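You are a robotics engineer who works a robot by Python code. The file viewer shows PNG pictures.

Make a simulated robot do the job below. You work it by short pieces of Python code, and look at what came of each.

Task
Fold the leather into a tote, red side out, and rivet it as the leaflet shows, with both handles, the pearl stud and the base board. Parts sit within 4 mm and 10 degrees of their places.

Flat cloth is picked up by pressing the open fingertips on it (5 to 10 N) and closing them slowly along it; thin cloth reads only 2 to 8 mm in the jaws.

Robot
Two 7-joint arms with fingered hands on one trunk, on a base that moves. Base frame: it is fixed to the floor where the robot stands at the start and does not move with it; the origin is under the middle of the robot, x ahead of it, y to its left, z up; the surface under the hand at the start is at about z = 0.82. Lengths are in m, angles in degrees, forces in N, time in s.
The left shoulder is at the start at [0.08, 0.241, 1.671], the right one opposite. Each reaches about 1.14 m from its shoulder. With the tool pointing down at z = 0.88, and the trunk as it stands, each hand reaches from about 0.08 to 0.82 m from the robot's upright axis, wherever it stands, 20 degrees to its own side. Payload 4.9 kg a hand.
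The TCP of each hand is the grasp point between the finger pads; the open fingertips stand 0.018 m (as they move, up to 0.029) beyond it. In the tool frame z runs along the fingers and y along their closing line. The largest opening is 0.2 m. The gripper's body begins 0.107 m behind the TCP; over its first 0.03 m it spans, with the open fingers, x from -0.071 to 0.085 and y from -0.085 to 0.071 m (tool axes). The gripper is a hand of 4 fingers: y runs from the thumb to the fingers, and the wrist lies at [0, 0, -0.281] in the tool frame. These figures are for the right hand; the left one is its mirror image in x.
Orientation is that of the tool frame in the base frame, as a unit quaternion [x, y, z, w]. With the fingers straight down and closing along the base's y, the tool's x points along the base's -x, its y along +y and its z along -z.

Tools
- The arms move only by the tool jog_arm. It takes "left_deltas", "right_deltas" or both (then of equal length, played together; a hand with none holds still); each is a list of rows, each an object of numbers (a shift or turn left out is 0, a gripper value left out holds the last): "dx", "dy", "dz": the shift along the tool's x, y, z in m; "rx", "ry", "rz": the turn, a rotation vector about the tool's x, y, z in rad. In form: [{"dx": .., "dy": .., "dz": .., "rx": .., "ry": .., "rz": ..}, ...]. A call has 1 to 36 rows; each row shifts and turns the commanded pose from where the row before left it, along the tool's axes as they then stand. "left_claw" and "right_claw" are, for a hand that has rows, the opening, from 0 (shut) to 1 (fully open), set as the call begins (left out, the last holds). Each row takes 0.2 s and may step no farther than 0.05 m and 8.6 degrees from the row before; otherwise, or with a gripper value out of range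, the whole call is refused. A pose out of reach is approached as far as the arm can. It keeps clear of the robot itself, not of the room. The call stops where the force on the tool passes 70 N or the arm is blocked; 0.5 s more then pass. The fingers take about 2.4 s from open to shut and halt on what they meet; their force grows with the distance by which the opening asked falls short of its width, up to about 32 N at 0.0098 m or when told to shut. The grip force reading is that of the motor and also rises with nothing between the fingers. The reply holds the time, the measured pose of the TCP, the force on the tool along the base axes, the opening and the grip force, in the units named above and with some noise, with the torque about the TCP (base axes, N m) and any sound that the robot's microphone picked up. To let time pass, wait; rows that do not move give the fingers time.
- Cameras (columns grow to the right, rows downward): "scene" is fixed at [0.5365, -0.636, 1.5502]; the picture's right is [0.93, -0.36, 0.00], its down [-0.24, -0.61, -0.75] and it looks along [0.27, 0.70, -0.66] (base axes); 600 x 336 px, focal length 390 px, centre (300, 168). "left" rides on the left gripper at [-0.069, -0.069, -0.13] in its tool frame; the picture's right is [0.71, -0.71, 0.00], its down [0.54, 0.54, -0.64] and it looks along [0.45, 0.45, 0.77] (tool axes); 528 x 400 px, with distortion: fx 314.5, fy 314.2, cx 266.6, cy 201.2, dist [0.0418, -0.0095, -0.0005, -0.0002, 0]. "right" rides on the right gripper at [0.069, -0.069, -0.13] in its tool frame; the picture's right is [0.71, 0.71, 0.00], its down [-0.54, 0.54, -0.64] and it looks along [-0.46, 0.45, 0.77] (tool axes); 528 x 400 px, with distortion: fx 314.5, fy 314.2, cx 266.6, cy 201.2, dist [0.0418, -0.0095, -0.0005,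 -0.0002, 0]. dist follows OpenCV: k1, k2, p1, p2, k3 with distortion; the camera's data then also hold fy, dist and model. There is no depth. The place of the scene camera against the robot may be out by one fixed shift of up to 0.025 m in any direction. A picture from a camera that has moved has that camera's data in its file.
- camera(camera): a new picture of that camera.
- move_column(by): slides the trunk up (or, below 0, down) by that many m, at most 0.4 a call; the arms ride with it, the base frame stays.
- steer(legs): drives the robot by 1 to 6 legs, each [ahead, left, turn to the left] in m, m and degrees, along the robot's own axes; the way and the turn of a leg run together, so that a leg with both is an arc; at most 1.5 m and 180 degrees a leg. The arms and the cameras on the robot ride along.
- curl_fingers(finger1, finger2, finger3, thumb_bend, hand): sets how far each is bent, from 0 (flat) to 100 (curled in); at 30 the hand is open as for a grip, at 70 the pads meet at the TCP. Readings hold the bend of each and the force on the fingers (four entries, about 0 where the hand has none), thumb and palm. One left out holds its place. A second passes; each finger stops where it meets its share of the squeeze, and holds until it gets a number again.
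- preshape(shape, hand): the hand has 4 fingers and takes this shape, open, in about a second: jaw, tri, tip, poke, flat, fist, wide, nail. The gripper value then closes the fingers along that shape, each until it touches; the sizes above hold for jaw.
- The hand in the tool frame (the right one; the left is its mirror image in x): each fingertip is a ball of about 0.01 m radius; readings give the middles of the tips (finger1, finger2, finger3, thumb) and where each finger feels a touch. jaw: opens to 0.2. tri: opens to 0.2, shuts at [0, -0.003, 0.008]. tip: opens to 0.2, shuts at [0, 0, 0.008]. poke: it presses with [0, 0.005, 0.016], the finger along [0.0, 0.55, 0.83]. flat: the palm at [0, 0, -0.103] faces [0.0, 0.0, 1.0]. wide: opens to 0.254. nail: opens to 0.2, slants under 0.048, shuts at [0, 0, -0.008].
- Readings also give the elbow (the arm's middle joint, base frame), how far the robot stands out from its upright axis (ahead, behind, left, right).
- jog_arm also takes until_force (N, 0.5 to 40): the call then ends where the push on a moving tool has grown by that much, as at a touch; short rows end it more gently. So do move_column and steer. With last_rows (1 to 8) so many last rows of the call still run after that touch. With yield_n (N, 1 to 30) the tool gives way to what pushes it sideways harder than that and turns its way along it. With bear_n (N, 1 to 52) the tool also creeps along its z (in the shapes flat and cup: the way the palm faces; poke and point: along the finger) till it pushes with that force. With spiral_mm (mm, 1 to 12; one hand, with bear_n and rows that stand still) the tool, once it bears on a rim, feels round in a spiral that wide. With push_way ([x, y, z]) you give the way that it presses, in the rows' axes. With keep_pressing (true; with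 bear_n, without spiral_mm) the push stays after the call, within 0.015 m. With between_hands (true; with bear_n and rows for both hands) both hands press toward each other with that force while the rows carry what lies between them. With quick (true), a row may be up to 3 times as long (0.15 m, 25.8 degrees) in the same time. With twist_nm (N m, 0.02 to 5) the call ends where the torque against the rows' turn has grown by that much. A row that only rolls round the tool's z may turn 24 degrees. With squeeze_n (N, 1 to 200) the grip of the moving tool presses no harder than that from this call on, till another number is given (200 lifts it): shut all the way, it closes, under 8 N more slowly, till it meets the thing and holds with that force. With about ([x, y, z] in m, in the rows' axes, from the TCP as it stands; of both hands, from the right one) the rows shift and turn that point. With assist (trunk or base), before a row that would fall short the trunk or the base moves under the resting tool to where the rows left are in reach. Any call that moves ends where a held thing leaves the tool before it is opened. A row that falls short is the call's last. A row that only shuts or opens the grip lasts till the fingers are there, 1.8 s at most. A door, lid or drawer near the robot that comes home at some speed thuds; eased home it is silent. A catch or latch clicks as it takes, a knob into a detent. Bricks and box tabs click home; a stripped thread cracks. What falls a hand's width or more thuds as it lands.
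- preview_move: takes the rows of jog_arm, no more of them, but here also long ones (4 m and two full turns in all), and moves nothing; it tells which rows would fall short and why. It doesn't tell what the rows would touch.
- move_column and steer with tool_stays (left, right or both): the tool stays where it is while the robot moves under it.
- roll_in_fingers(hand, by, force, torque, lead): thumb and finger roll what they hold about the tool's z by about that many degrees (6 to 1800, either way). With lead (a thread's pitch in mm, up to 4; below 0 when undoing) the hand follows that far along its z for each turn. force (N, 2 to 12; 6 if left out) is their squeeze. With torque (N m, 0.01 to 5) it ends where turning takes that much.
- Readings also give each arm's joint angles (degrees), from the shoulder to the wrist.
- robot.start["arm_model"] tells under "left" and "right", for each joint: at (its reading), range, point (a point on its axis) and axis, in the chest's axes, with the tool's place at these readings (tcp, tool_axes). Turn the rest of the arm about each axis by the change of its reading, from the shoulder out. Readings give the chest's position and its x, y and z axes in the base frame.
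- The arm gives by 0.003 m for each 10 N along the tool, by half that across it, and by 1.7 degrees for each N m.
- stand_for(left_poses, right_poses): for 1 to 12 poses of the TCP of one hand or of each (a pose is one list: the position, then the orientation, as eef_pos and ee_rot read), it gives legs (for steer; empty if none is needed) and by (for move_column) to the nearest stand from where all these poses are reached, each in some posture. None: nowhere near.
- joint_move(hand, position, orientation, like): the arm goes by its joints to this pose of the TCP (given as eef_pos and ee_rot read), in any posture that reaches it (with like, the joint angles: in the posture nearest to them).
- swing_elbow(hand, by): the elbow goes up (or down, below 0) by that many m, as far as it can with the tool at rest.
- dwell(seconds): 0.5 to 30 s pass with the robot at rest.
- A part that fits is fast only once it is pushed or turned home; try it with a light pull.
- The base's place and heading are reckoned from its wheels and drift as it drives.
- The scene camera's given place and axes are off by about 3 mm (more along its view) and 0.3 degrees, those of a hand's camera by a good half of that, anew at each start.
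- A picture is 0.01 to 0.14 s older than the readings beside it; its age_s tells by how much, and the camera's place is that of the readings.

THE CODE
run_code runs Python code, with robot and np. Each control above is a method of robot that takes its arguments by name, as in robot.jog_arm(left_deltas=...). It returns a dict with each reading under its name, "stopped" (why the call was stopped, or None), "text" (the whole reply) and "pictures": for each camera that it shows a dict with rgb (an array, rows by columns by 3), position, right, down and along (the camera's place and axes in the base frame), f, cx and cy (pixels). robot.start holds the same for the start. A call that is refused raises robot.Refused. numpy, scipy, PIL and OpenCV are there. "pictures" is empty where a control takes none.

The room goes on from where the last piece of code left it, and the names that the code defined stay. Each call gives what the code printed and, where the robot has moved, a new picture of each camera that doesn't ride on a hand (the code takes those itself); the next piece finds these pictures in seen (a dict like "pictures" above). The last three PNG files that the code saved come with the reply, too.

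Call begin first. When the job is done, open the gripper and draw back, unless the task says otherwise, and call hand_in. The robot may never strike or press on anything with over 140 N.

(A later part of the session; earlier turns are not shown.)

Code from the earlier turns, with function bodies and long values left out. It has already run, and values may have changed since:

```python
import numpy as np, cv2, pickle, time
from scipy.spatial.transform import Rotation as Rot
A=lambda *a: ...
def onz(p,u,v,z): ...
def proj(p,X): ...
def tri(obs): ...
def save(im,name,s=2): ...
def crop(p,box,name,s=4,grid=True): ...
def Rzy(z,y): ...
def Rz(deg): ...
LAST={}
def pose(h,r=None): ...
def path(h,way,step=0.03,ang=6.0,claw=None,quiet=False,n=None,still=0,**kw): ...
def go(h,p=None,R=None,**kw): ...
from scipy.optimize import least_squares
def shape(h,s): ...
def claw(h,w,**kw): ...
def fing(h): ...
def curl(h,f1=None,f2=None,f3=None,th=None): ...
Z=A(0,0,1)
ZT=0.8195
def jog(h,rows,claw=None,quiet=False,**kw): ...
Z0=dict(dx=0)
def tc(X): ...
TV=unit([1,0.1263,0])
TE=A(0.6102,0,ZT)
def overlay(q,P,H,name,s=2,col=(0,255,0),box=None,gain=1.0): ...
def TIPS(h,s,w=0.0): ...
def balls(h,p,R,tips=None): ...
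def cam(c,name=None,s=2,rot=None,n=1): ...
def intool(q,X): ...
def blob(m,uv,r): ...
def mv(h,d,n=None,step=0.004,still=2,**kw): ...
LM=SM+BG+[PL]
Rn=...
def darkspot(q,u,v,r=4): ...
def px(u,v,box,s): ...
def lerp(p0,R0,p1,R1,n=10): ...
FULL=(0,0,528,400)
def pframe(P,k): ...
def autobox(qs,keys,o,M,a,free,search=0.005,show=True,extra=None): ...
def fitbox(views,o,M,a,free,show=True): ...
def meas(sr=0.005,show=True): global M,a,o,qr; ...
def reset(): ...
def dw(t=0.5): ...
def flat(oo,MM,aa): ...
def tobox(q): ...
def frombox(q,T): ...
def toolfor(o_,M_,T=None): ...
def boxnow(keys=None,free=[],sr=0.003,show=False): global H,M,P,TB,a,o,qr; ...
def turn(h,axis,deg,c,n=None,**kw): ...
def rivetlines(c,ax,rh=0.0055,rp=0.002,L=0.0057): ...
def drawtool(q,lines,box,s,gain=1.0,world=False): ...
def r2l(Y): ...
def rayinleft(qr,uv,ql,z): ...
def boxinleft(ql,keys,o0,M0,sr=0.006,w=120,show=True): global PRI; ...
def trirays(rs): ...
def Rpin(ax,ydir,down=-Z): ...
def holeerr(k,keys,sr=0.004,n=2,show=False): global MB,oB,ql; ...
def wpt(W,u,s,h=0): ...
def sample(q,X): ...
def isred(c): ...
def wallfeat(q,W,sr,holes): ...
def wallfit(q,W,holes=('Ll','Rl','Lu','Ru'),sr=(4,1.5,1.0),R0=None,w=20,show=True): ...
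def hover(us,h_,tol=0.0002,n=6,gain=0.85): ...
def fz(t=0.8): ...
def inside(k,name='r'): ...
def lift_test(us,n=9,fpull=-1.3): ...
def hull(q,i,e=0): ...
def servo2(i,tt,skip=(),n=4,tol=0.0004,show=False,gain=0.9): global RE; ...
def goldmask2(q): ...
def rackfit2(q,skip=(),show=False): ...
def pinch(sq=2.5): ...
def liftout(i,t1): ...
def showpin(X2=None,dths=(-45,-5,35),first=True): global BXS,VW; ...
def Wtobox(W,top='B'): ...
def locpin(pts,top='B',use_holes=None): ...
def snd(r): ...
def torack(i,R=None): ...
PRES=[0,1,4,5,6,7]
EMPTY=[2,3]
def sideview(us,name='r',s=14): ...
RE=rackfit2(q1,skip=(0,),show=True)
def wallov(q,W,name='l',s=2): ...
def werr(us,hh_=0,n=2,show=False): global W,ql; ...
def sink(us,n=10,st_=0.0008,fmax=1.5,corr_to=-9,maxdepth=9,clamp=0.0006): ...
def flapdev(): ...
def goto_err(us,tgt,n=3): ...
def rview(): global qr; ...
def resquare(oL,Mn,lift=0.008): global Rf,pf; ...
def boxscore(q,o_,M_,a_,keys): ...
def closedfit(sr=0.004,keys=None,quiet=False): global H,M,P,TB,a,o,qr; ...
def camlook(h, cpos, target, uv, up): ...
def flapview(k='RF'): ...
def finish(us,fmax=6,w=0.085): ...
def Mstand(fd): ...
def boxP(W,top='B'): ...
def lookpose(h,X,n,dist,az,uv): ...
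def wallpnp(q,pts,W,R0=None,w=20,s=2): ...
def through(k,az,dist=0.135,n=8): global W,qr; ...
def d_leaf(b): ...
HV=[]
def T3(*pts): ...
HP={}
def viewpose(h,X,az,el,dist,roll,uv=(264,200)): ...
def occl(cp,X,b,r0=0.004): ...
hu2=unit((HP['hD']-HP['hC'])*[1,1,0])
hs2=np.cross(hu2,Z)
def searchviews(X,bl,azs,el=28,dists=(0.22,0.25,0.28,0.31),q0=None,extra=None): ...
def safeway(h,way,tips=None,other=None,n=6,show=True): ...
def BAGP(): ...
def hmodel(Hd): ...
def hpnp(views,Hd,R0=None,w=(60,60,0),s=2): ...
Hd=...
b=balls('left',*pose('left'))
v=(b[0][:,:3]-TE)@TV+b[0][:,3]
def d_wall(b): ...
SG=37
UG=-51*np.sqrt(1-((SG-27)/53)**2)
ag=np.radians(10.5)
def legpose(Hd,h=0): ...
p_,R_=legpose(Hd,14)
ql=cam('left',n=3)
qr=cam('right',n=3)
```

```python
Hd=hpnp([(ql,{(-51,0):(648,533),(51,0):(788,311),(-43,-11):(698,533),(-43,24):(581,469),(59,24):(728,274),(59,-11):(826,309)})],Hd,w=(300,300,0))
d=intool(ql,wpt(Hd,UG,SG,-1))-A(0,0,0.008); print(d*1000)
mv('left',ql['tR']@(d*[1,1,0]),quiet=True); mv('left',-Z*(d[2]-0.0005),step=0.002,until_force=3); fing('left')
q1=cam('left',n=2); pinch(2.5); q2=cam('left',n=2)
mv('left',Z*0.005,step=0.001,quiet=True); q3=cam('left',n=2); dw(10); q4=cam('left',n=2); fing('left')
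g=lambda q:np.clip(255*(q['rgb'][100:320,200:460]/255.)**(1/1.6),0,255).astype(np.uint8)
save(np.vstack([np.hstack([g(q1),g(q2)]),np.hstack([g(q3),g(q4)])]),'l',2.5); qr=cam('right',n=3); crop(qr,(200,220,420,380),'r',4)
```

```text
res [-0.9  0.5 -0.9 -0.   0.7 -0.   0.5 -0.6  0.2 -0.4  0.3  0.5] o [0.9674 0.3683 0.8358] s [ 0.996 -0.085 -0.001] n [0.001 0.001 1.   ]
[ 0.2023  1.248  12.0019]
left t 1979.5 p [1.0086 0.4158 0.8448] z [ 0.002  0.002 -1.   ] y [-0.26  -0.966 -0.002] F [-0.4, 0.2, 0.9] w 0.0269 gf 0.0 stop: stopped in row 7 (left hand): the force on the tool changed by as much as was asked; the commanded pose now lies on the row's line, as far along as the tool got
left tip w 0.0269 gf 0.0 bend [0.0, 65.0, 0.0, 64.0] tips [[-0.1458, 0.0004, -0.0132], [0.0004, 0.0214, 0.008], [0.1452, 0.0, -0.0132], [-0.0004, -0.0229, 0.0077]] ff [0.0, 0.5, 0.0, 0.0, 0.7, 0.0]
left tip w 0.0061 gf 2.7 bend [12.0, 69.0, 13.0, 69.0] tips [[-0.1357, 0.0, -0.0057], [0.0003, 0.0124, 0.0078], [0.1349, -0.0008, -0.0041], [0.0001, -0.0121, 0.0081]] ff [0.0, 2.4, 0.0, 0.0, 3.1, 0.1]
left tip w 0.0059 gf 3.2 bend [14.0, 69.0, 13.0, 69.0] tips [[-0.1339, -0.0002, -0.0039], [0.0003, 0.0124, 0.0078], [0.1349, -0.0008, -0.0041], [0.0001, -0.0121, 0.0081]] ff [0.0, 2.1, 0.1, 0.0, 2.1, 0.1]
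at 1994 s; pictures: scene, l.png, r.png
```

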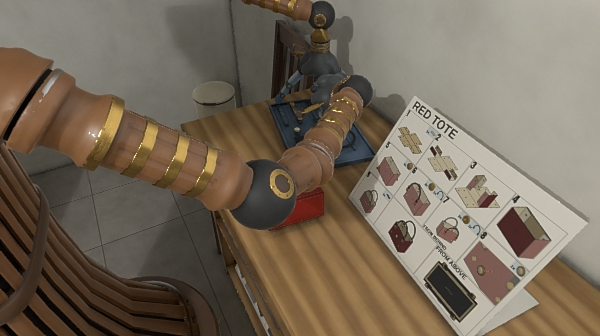

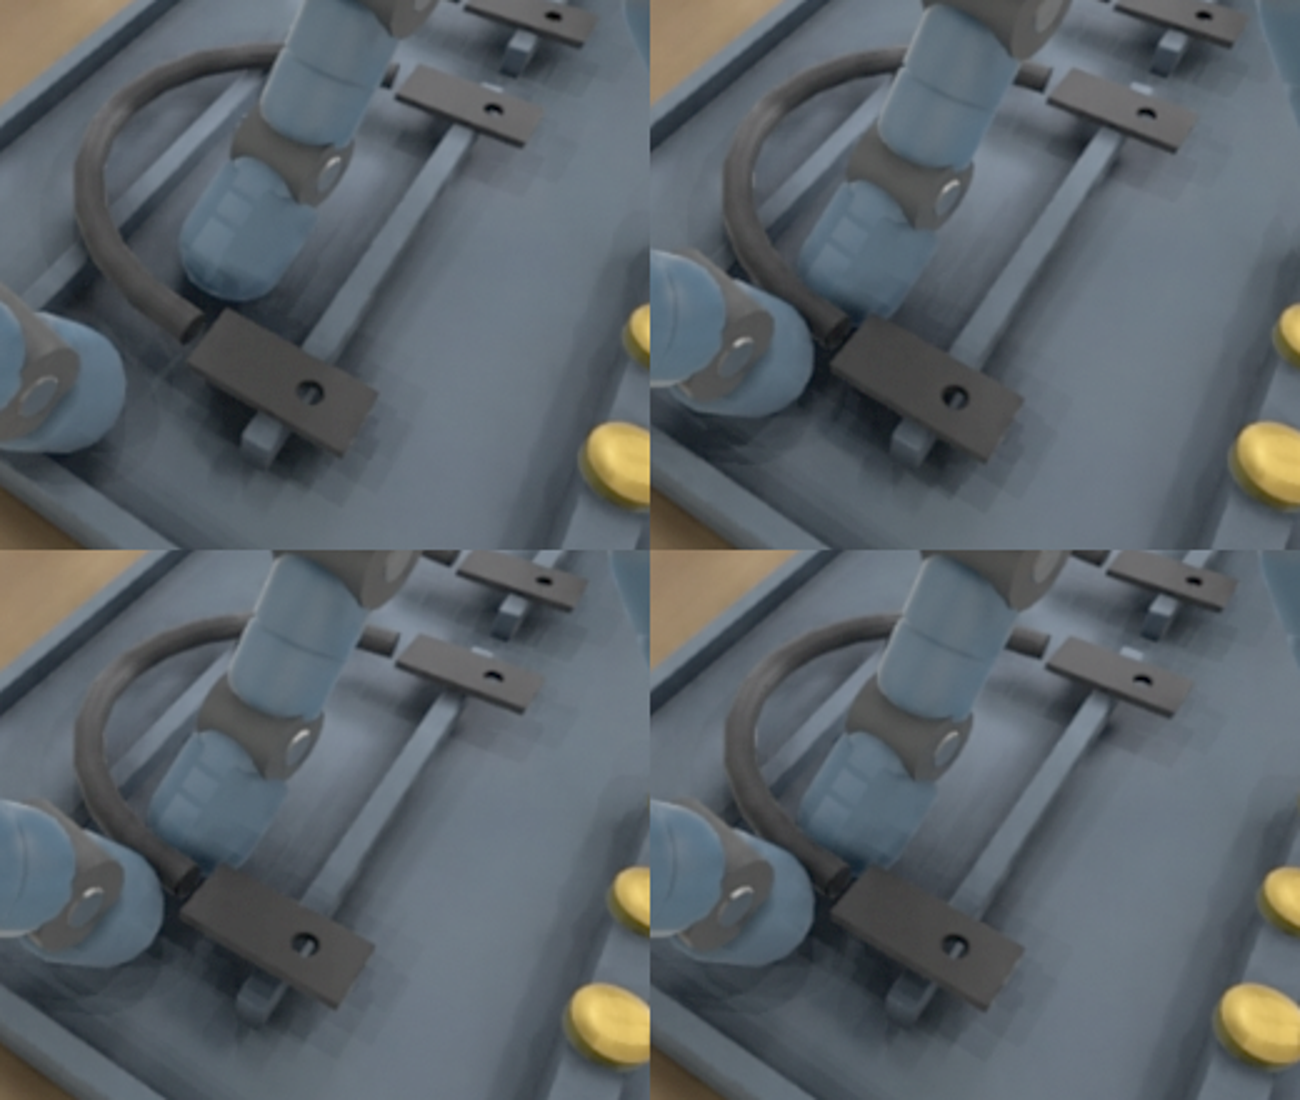

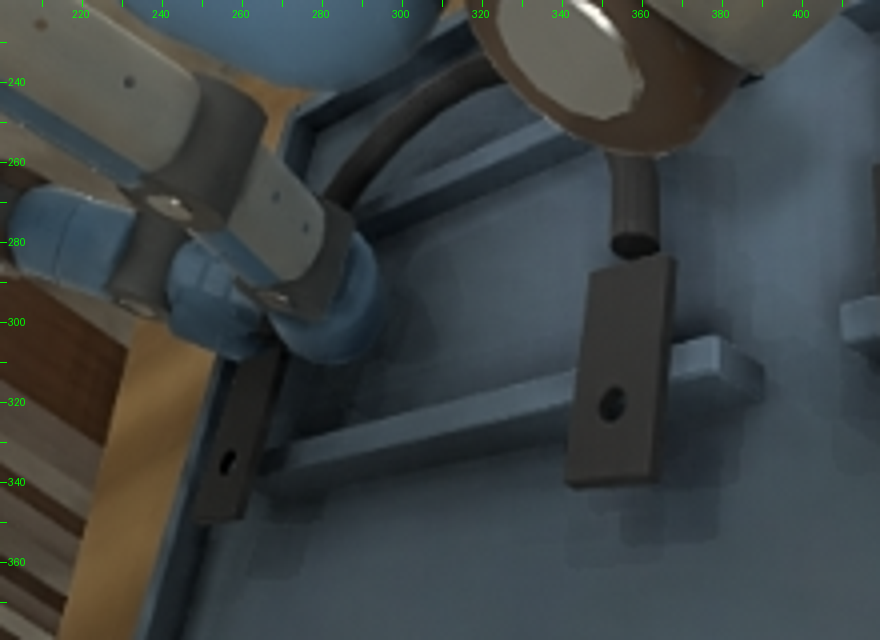

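```python
def holes(q,uvs,r=5): return [A(darkspot(q,*uv,r)) for uv in uvs]
uv=holes(q4,[(200+(1142-650)/2.5,100+(679-550)/2.5),(200+(955-650)/2.5,100+(944-550)/2.5)]); print(holes(q2,[(200+497/2.5,100+113/2.5),(200+306/2.5,100+398/2.5)]),uv)
ims=[]
for i in range(4):
    mv('left',Z*0.004,step=0.002,quiet=True); q=cam('left',n=2); ims.append(g(q))
save(np.vstack([np.hstack(ims[:2]),np.hstack(ims[2:])]),'l',2.5); fing('left'); qr=cam('right',n=3); crop(qr,(200,220,420,380),'r',4)
```

```text
[array([398.478 , 144.5238]), array([320.3704, 257.1019])] [array([396.9092, 151.2638]), array([321.9361, 255.5481])]
left tip w 0.0069 gf 2.7 bend [14.0, 69.0, 13.0, 69.0] tips [[-0.1339, -0.0002, -0.0039], [0.0004, 0.0122, 0.0077], [0.1349, -0.0008, -0.0041], [-0.0002, -0.0114, 0.0086]] ff [0.0, 2.2, 0.0, 0.1, 2.2, 0.0]
at 1999 s; pictures: scene, l.png, r.png
```

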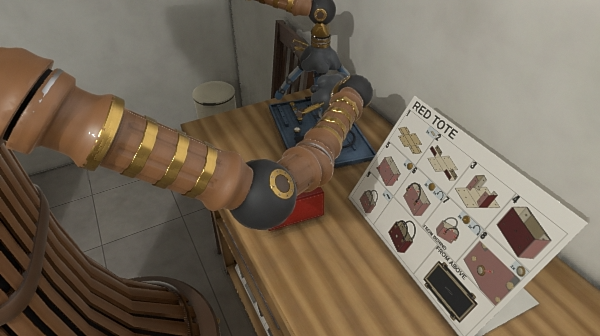

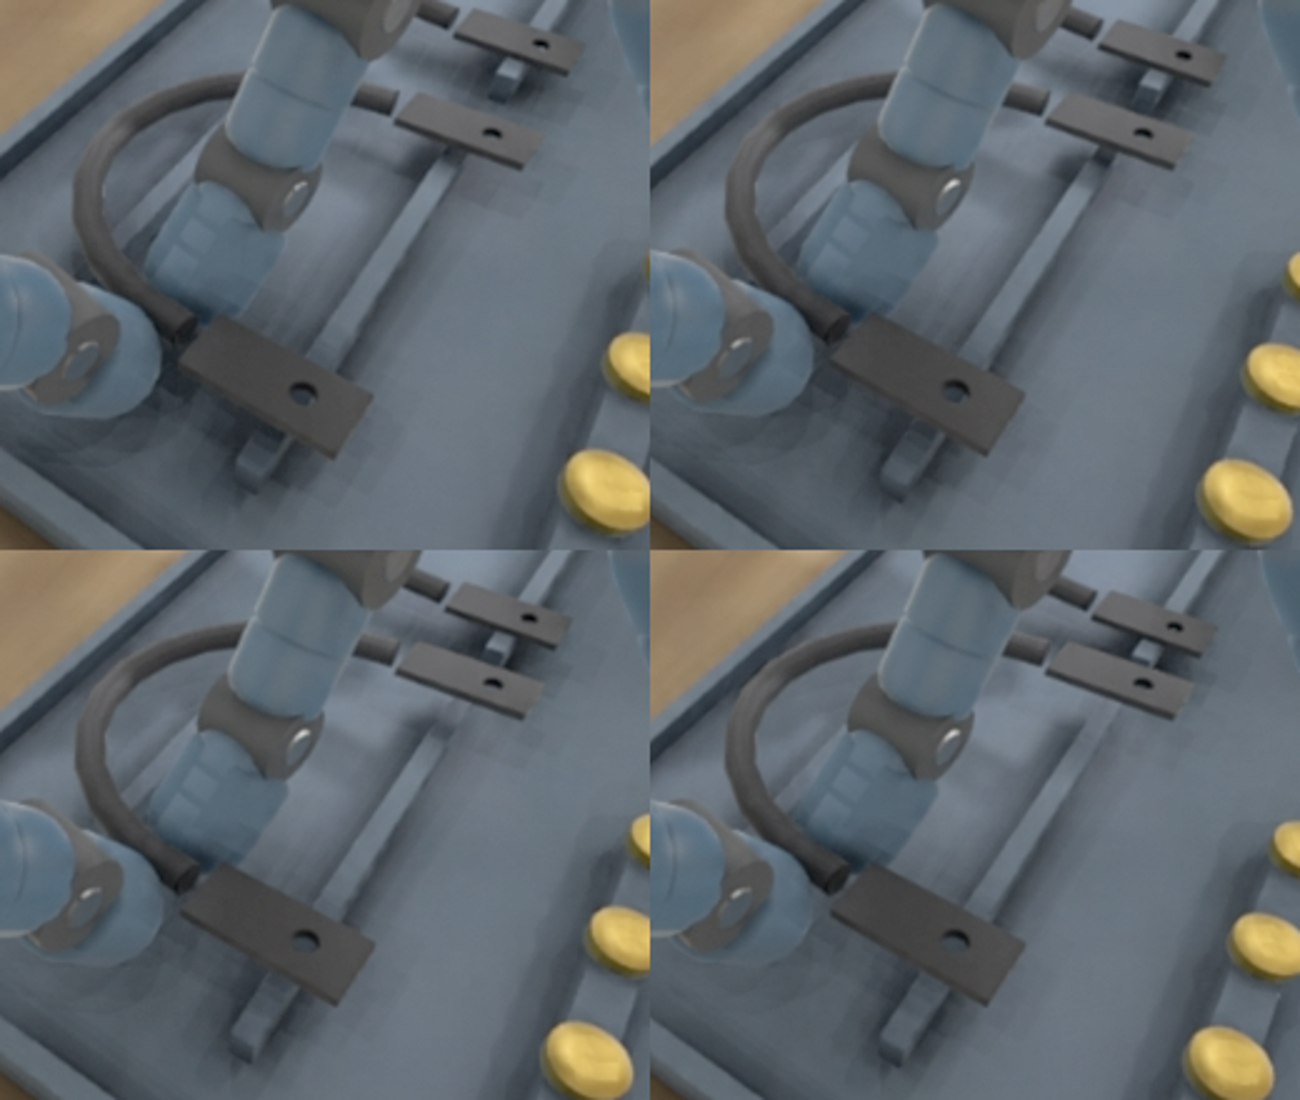

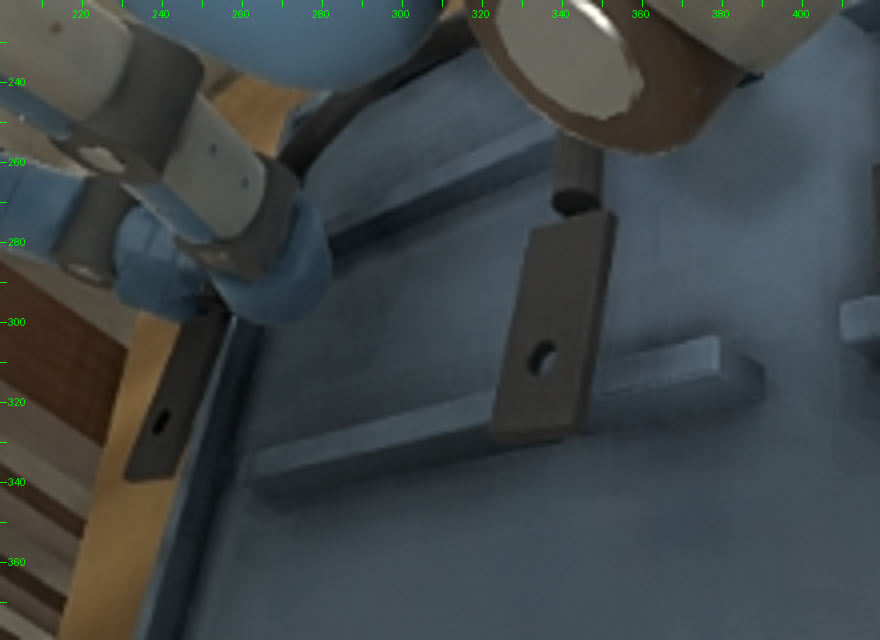

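```python
mv('left',-hs2*0.0035,n=2,quiet=True); mv('left',-Z*0.012,step=0.002,quiet=True)
for i in range(12):
    mv('left',-Z*0.001,n=1,quiet=True); z=pose('left')[0][2]; q=cam('left'); uv=holes(q,uv); print(round(z,4),np.round(uv,1).ravel(),LAST['left_finger forces'][1],LAST['left_finger forces'][4],LAST['left_ft_force'][2])
    if uv[0][1]<146 or i>=7: break
jog('left',[Z0]*4,claw=0.11,quiet=True); dw(0.8); fing('left'); mv('left',Z*0.03,step=0.005,quiet=True)
ql=cam('left',n=3); overlay(ql,*hmodel(Hd),'l',2,gain=1.5); qr=cam('right',n=3); crop(qr,(200,220,420,380),'r',4)
```

```text
0.852 [397.5 152.3 323.2 254.2] 2.2 2.2 0.3
0.8515 [398.1 151.  322.8 254.6] 2.2 2.1 -0.4
0.8509 [398.  149.8 322.8 254.5] 2.3 2.2 -0.6
0.8497 [399.1 149.9 323.1 255.1] 2.2 2.2 1.1
0.8492 [399.1 149.3 323.1 255.2] 2.2 2.1 -0.5
0.8486 [396.7 147.8 323.  255.3] 1.9 2.0 -0.8
0.8486 [398.5 148.9 322.5 256.5] 2.1 2.1 -1.3
0.8461 [401.  148.9 321.8 257.4] 2.1 2.1 0.4
left tip w 0.022 gf 0.0 bend [0.0, 66.0, 0.0, 66.0] tips [[-0.1466, 0.0, -0.013], [0.0007, 0.0208, 0.0078], [0.146, 0.0, -0.0134], [-0.0003, -0.02, 0.0083]] ff [0.1, 0.1, 0.0, 0.1, 0.0, 0.0]
at 2016 s; pictures: scene, l.png, r.png
```

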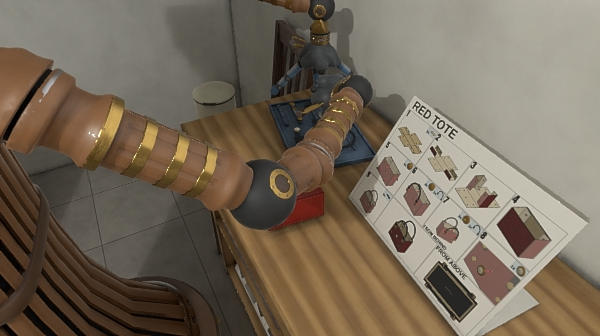

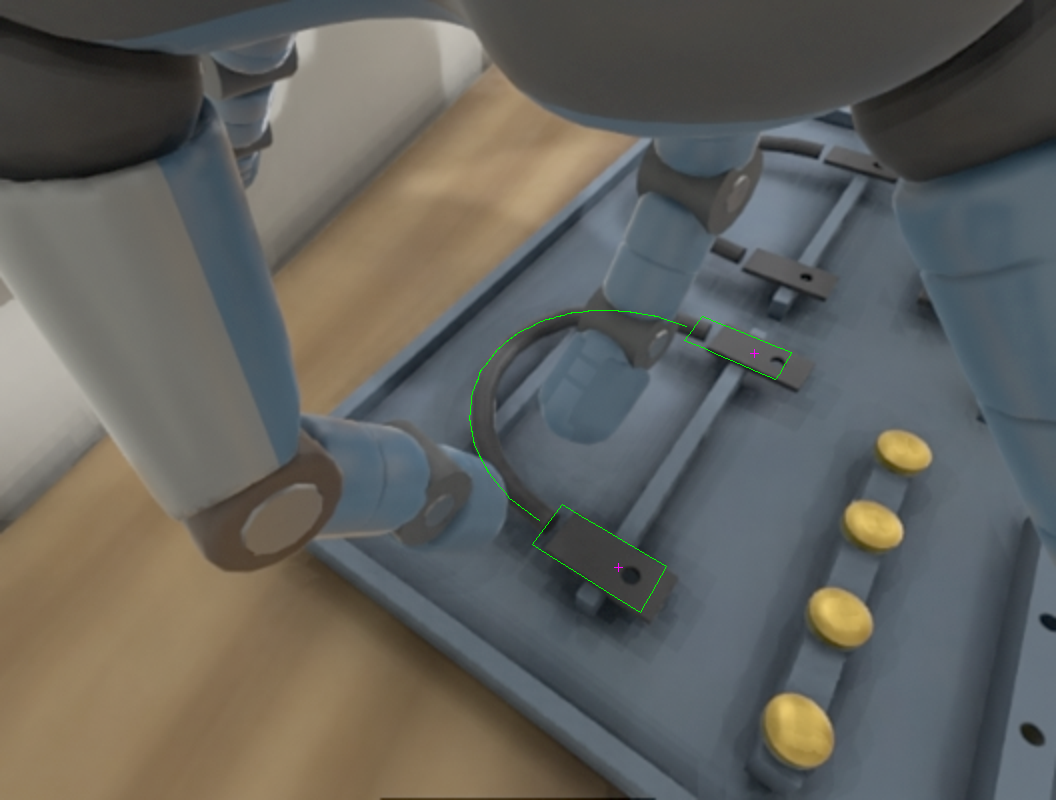

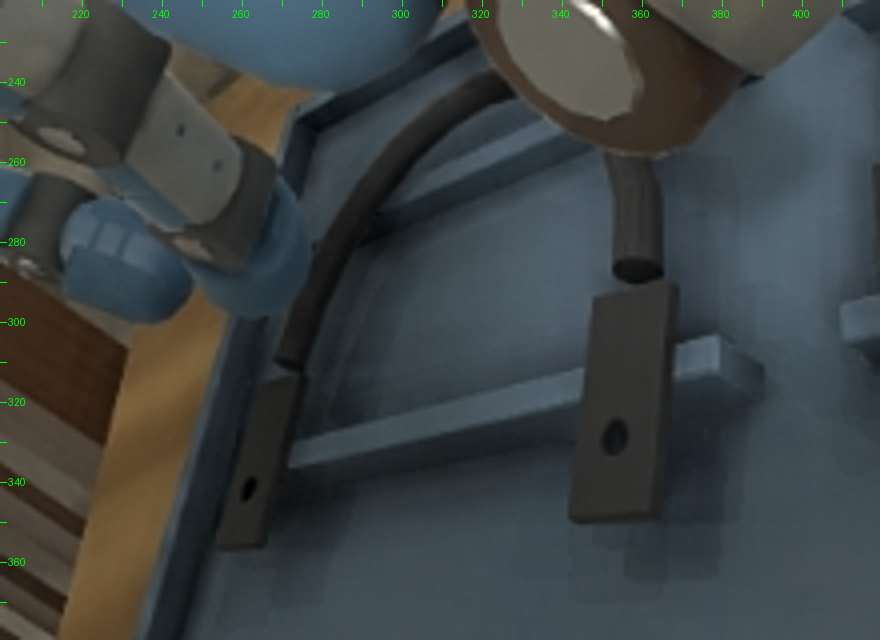

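```python
Hd=hpnp([(ql,{(-51,0):(631,575),(51,0):(778,361),(-59,-11):(652,620),(59,-11):(812,361),(43,-11):(797,388),(59,24):(718,322)})],Hd,w=(300,300,0))
p0,R0=pose('left'); way=[(p0+A(-0.02,0,0.06),R0),(A(0.84,0.42,0.98),lerp(p0,R0,p0,Rn,2)[1][1]),(A(0.76,0.42,1.0),Rn)]; r=safeway('left',way)
if r[0]<1 and r[4]>15: path('left',way,step=0.02,ang=6,still=3)
ql=cam('left','l',2,n=2); qs=cam('scene','s',2)
```

```text
res [ 0.1 -0.2 -1.8 -0.1  0.1  0.6  0.3 -0.  -0.6 -0.1  2.1 -0.2] o [0.9616 0.369  0.8363] s [ 0.993 -0.118 -0.001] n [0.001 0.    1.   ]
ik,table,bag,leaf,hands [  0.  46. 267. 344.  49.] [ 72.  73. -97. 123.  70. -94.  14.]
left t 2021.0 p [0.7608 0.4191 1.0011] z [ 0.016  0.026 -1.   ] y [ 0.797 -0.604 -0.003] F [0.3, 0.8, 0.3] w 0.022 gf 0.0 stop: None
at 2021 s; pictures: scene, l.png, s.png
```

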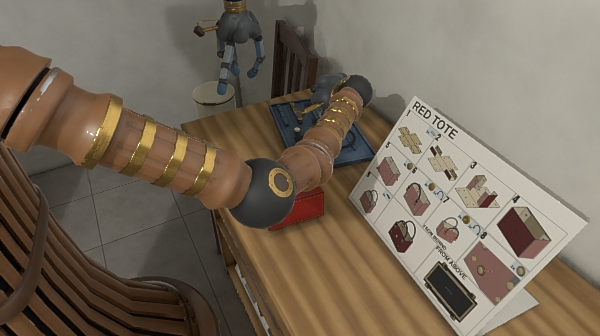

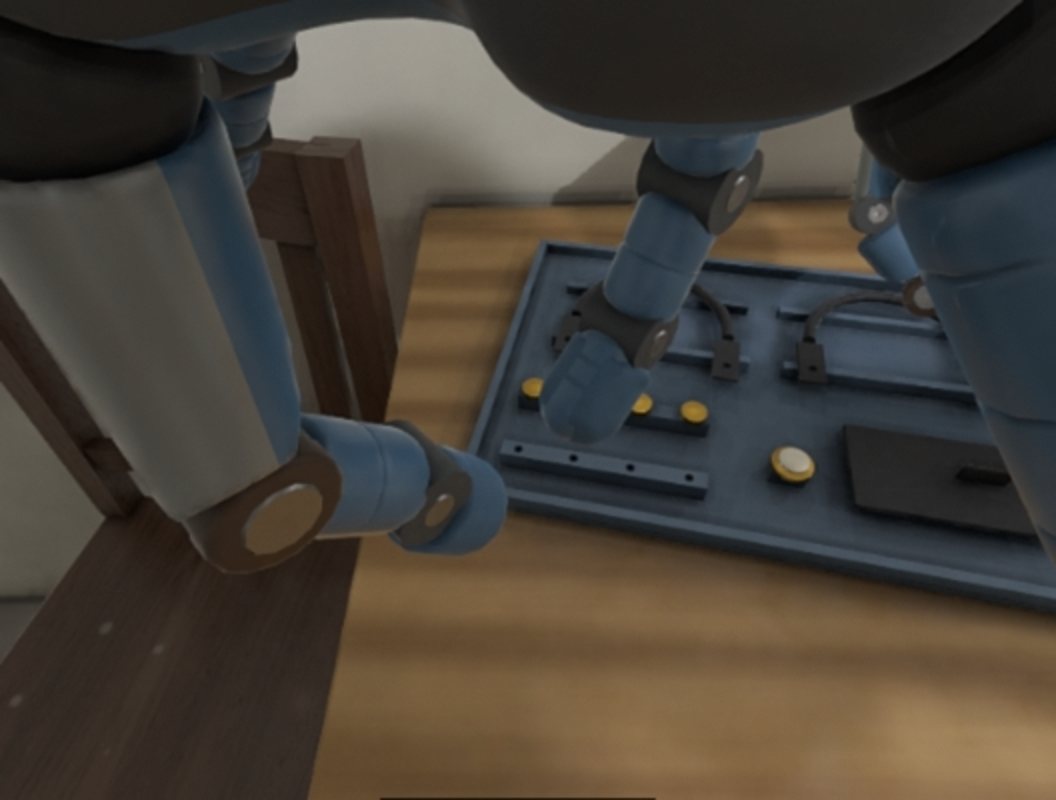

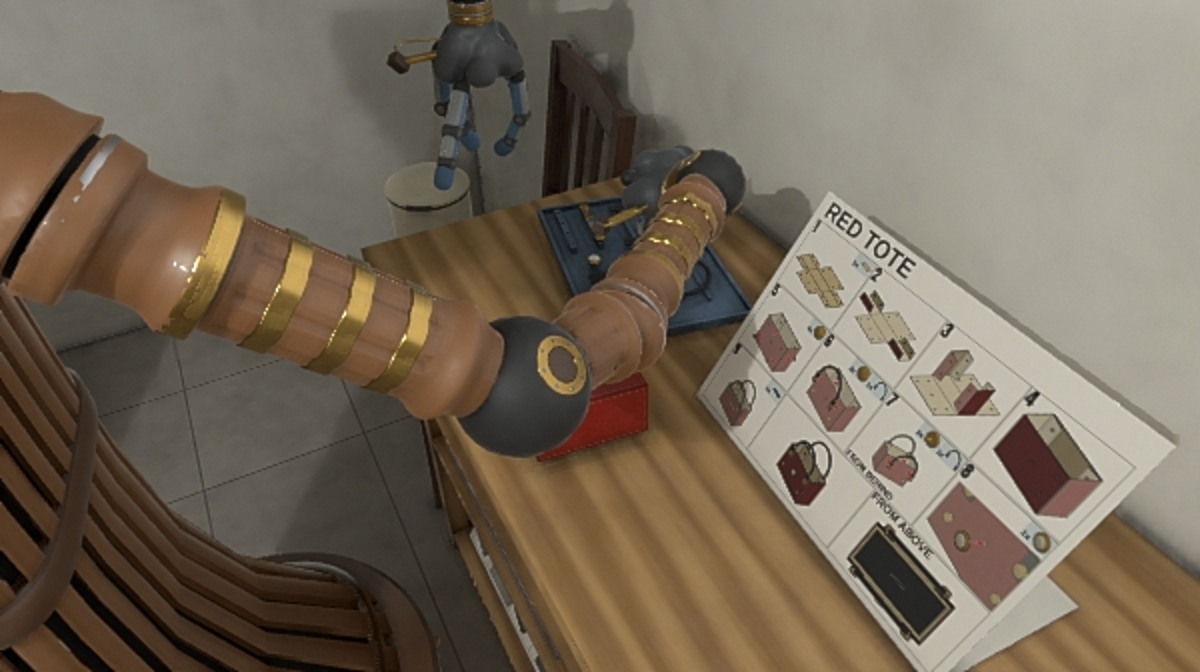

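```python
for a_,b_ in [((345,158),(618,117)),((361,139),(635,114))]:
    print(tri([(ql,*px(*a_,FULL,2)),(qs,*px(*b_,FULL,2))]))
print(onz(ql,*px(427,207,FULL,2),ZT),onz(ql,*px(310,790,FULL,2),ZT))
for nm,p_ in [('r4',LM[4]),('D',wpt(Hd,-51,0,16))]:
    b=balls('left',p_,Rn,TIPS('left','nail',0.015)); i=b[0][:,1].argmax(); print(nm,b[0][i],b[1][i])
print(RE,PRES,EMPTY); x=rackfit2(ql,show=True)
```

```text
(array([1.0354, 0.5768, 0.9249]), [array([-1.2, -3.1]), array([-0.2,  1.1])])
(array([1.0683, 0.5772, 0.9231]), [array([-1.6, -4.2]), array([-0.3,  1.6])])
[1.1418 0.5604 0.8195] [0.7013 0.5056 0.8195]
r4 [1.0064 0.5551 0.8594 0.0115] f3.tip
D [1.0556 0.5354 0.8704 0.0115] f3.tip
[-0.0016  0.0023  0.0015] [4, 5, 6, 7] [2, 3, 1, 0]
[(4, 0.87), (6, 0.7), (7, 1.09)] used [7] holes [] [-1.  -1.9  1.5] [0. 0.]
at 2021 s; pictures: none, as the robot has not moved
```

```python
def torack(i,R=None):
    R=Rn if R is None else R
    jog('left',[Z0],squeeze_n=200,quiet=True); shape('left','nail'); claw('left',0.115 if i<8 else 0.15)
    p0,R0=pose('left'); way=[(A(p0[0],p0[1],max(p0[2],0.93)),R0),(LM[i]+Z*0.075,R),(LM[i]+Z*0.024,R)]; r=safeway('left',way,n=3)
    assert r[0]<1 and r[4]>10 and r[2]>10
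    path('left',way,step=0.018,ang=6,still=3); print(LAST['left_joint angles'])
RE=A(-0.001,-0.0015,0.0)
torack(4); ql=cam('left',n=3); x=rackfit2(ql,show=True); 
overlay(ql,{}, {**{i:LM[i]+x-Z*0.003 for i in range(4,9)},**{i:LM[i]+x-Z*0.007 for i in range(4)}},'l',2); fing('left')
```

```text
ik,table,bag,leaf,hands [  0.  40. 265. 333.  69.] [ 56.  67. -99.  87.  65. -81.  -2.]
left t 2030.5 p [0.9173 0.4409 0.8657] z [ 0.023  0.029 -0.999] y [ 0.797 -0.604  0.001] F [-0.3, -0.3, -0.4] w 0.0227 gf 0.1 stop: None
[56.8, 67.3, -98.6, 88.9, 64.9, -81.4, -1.1]
[(4, 1.03), (5, 1.01), (6, 1.0), (7, 1.0)] used [4, 5, 6, 7] holes [2, 1, 0] [ 0.4 -0.7  1. ] [-0.3  0.8 -0.3  0.1 -0.3  0.  -0.1 -1.6  0.5 -0.7  0.2  0.2  0.2  1.3]
left nail w 0.0227 gf 0.1 bend [0.0, 71.0, 0.0, 60.0] tips [[-0.1444, 0.0003, -0.0117], [-0.0001, 0.0211, -0.0082], [0.1457, 0.0003, -0.0135], [-0.0004, -0.0212, -0.0085]] ff [0.0, 0.0, 0.1, 0.0, 0.0, 0.0]
at 2031 s; pictures: scene, l.png
```

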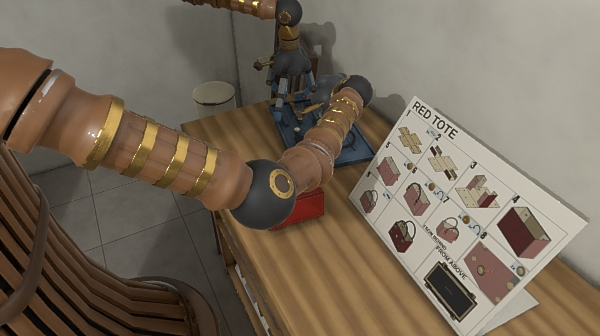

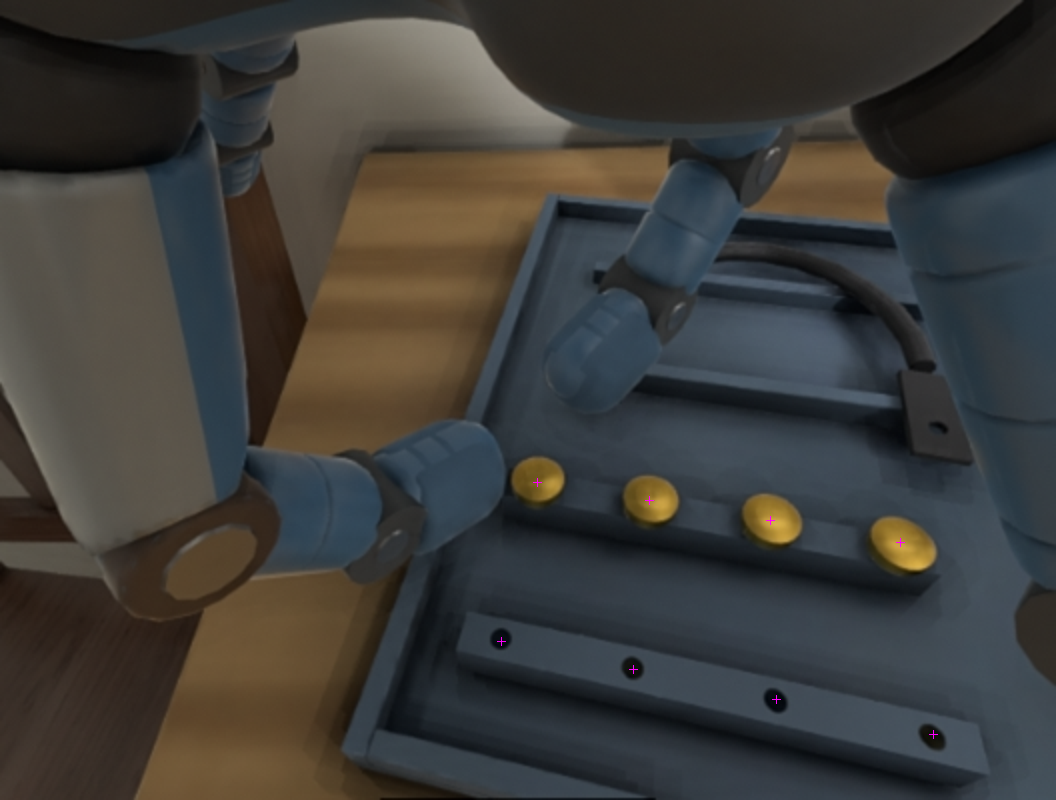

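```python
def rackyaw(q):
    m=goldmask2(q); ob=[(i,blob(m,hull(q,i,RE)[0],11)[0]) for i in PRES]+[(i,A(darkspot(q,*proj(q,LM[i]-Z*0.007+RE),6))) for i in EMPTY]
    c=np.mean([LM[i] for i in range(8)],0)
    def f(y):
        Q=Rz(y[3]); return np.concatenate([(hull(q,i,y[:3]+c+Q@(LM[i]-c)-LM[i])[0] if i in PRES else proj(q,y[:3]+c+Q@(LM[i]-c)-Z*0.007))-uv for i,uv in ob])
    s=least_squares(f,np.r_[RE,0.0],jac=lambda y:np.stack([(f(y+d)-f(y-d))/(2*d.sum()) for d in np.diag([1e-4,1e-4,1e-4,0.05])],1),x_scale=[.001,.001,.001,1]); print(np.round(s.x*[1000,1000,1000,1],2),np.round(s.fun,1)); return s.x,c
RE=x; y,c=rackyaw(ql); print(type(LM))
```

```text
[ 0.44 -0.7   0.79 -0.6 ] [ 0.2  0.4  0.1  0.   0.   0.5  0.3 -0.6 -0.3 -0.4  0.1  0.2 -0.3 -0.3 -0.1  0.2]
<class 'list'>
at 2031 s; pictures: none, as the robot has not moved
```

```python
LM=[c+Rz(y[3])@(A(x_)-c) for x_ in LM]; RE=y[:3].copy()
i=4; claw('left',0.105)
servo2(i,A(0,0,0.010),show=True); q0_=servo2(i,A(0,0,0.0021),show=True); fing('left')
pinch(); q1=cam('left',n=3); RE=rackfit2(q1,skip=(i,),show=True); t1=intool(q1,LM[i]-Z*0.003+RE); print(t1*1000)
bx=(225,170,305,250); save(np.hstack([drawtool(q0_,[],bx,7,1.3),drawtool(q1,[],bx,7,1.3)]),'l',1); qr=cam('right','r',2,n=2)
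```

```text
[(4, 1.04), (5, 1.02), (6, 1.01), (7, 1.01)] used [4, 5, 6, 7] holes [2, 1, 0] [ 0.4 -0.6  0.9] [ 0.   0.2  0.1  0.1  0.1  0.6  0.4 -0.5 -0.2 -0.4 -0.3 -0.2 -0.1  0.3]
servo err [ 0.12 -0.01  0.74] 4
[(4, 0.95), (5, 1.0), (6, 1.0), (7, 1.02)] used [4, 5, 6, 7] holes [0] [-0.5 -1.3  0.6] [-0.6  0.5  0.   0.   0.   0.4  0.1 -0.7  0.4 -0.1]
servo err [ 0.24 -0.02  0.15] 2
left nail w 0.021 gf 0.1 bend [0.0, 71.0, 0.0, 61.0] tips [[-0.1435, -0.0007, -0.0111], [-0.0003, 0.0202, -0.0083], [0.1457, 0.0003, -0.0135], [0.0002, -0.0195, -0.0081]] ff [0.0, 0.1, 0.0, 0.0, 0.0, 0.0]
left nail w 0.0093 gf 1.6 bend [0.0, 73.0, 12.0, 63.0] tips [[-0.1398, 0.0004, -0.0078], [0.0002, 0.0136, -0.0073], [0.1359, 0.0008, -0.0054], [0.0002, -0.0132, -0.0086]] ff [0.2, 2.0, 0.0, 0.0, 1.8, 0.0]
[(5, 1.0), (6, 1.0), (7, 0.99)] used [5, 6, 7] holes [0] [ 0.4 -1.3  0.1] [ 0.1  0.  -0.1  0.6  0.1 -0.7  0.   0.1]
[0.4511 0.1681 2.8874]
at 2043 s; pictures: scene, l.png, r.png
```

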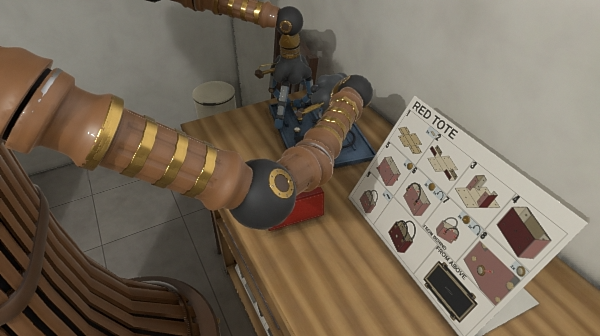

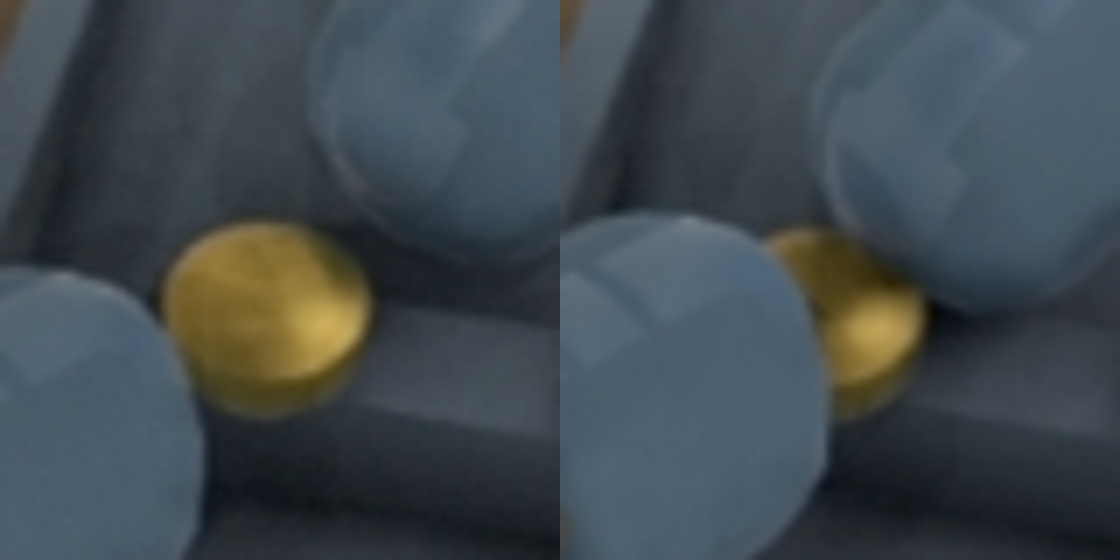

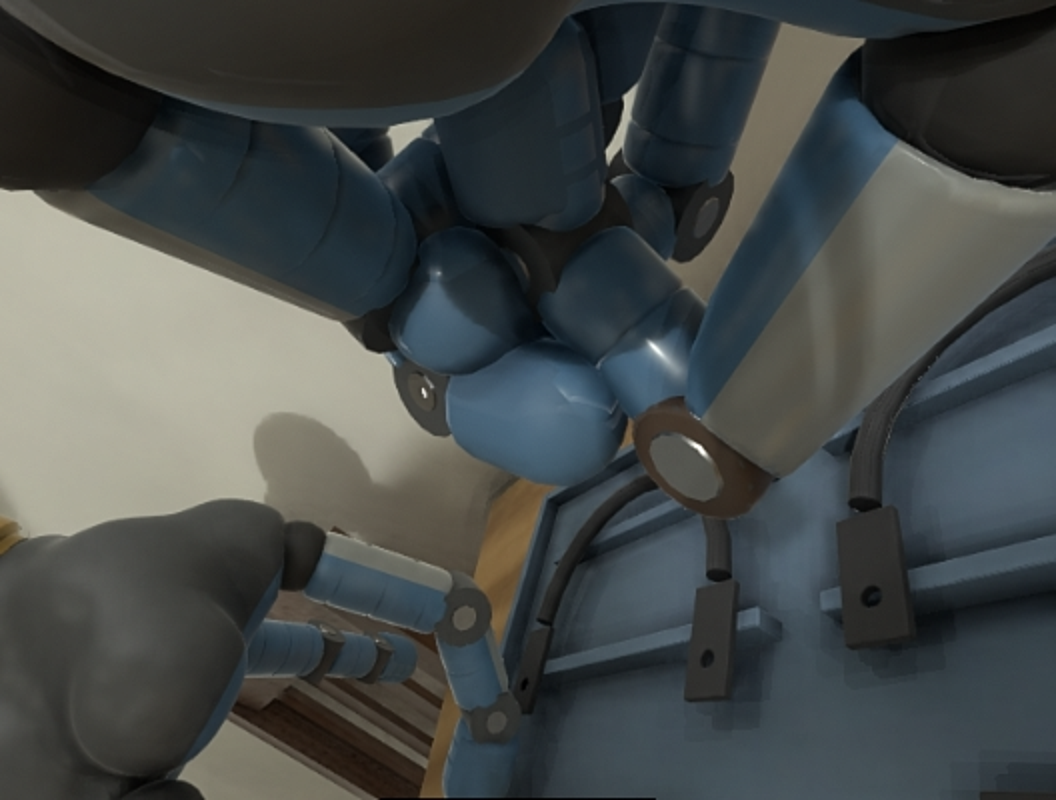

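```python
def liftout(i,t1):
    for dz in [0.002,0.004,0.006]:
        q=servo2(i,t1+A(0,0,dz),skip=(i,),n=2,tol=0.0005,gain=0.8)
    qa=q
    mv('left',Z*0.006,step=0.002,quiet=True); mv('left',Z*0.02,step=0.005,quiet=True); fing('left')
    jog('left',[Z0]*5,claw=0,squeeze_n=5,quiet=True); dw(0.6)
    for k in range(5): curl('left',0,None,0,None)
    fing('left'); return qa,cam('left',n=2)
qa,qb=liftout(i,t1); PRES=[5,6,7]; EMPTY=[0,1,2,3]
XD=wpt(Hd,-51,0); p0,R0=pose('left')
way=[(XD+Z*0.034,Rn),(XD+Z*0.024,Rn)]; safeway('left',way,n=2); path('left',way,step=0.008,still=3)
ql=cam('left',n=3); qr=cam('right',n=4); save(np.hstack([drawtool(q,[],bx,5,1.3) for q in (qa,qb,ql)]),'h',1); save(ql['rgb'],'l',2)
u,v=proj(qr,XD); b_=(int(u-45),int(v-40),int(u+25),int(v+25)); save(drawtool(qr,[],b_,12,1.4),'r',1); print(b_)
```

```text
servo err [-0.58 -0.15  0.51] 2
servo err [-0.01  0.17 -0.27] 2
servo err [-0.67 -0.14 -0.12] 2
left nail w 0.0093 gf 2.2 bend [0.0, 73.0, 12.0, 63.0] tips [[-0.1391, -0.0001, -0.0071], [0.0002, 0.0136, -0.0073], [0.1359, 0.0008, -0.0054], [0.0002, -0.0132, -0.0086]] ff [0.0, 1.4, 0.1, 0.0, 1.4, 0.1]
left fingers w 0.1257 gf 3.7 bend [0.0, 73.0, 6.0, 63.0] tips [[-0.1395, -0.0008, -0.0104], [0.0002, 0.0136, -0.0073], [0.1385, -0.0001, -0.01], [0.0002, -0.0132, -0.0086]] ff [0.0, 3.3, 0.0, 0.1, 3.4, 0.1]
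ik,table,bag,leaf,hands [  0.  35. 256. 306.  46.] [ 48.  68. -96.  77.  67. -79.  -4.]
left t 2065.9 p [0.9675 0.4205 0.8603] z [ 0.027  0.022 -0.999] y [ 0.797 -0.604  0.008] F [-0.3, -0.2, -0.1] w 0.1257 gf 2.8 stop: None
(220, 301, 290, 366)
at 2066 s; pictures: scene, h.png, l.png, r.png
```

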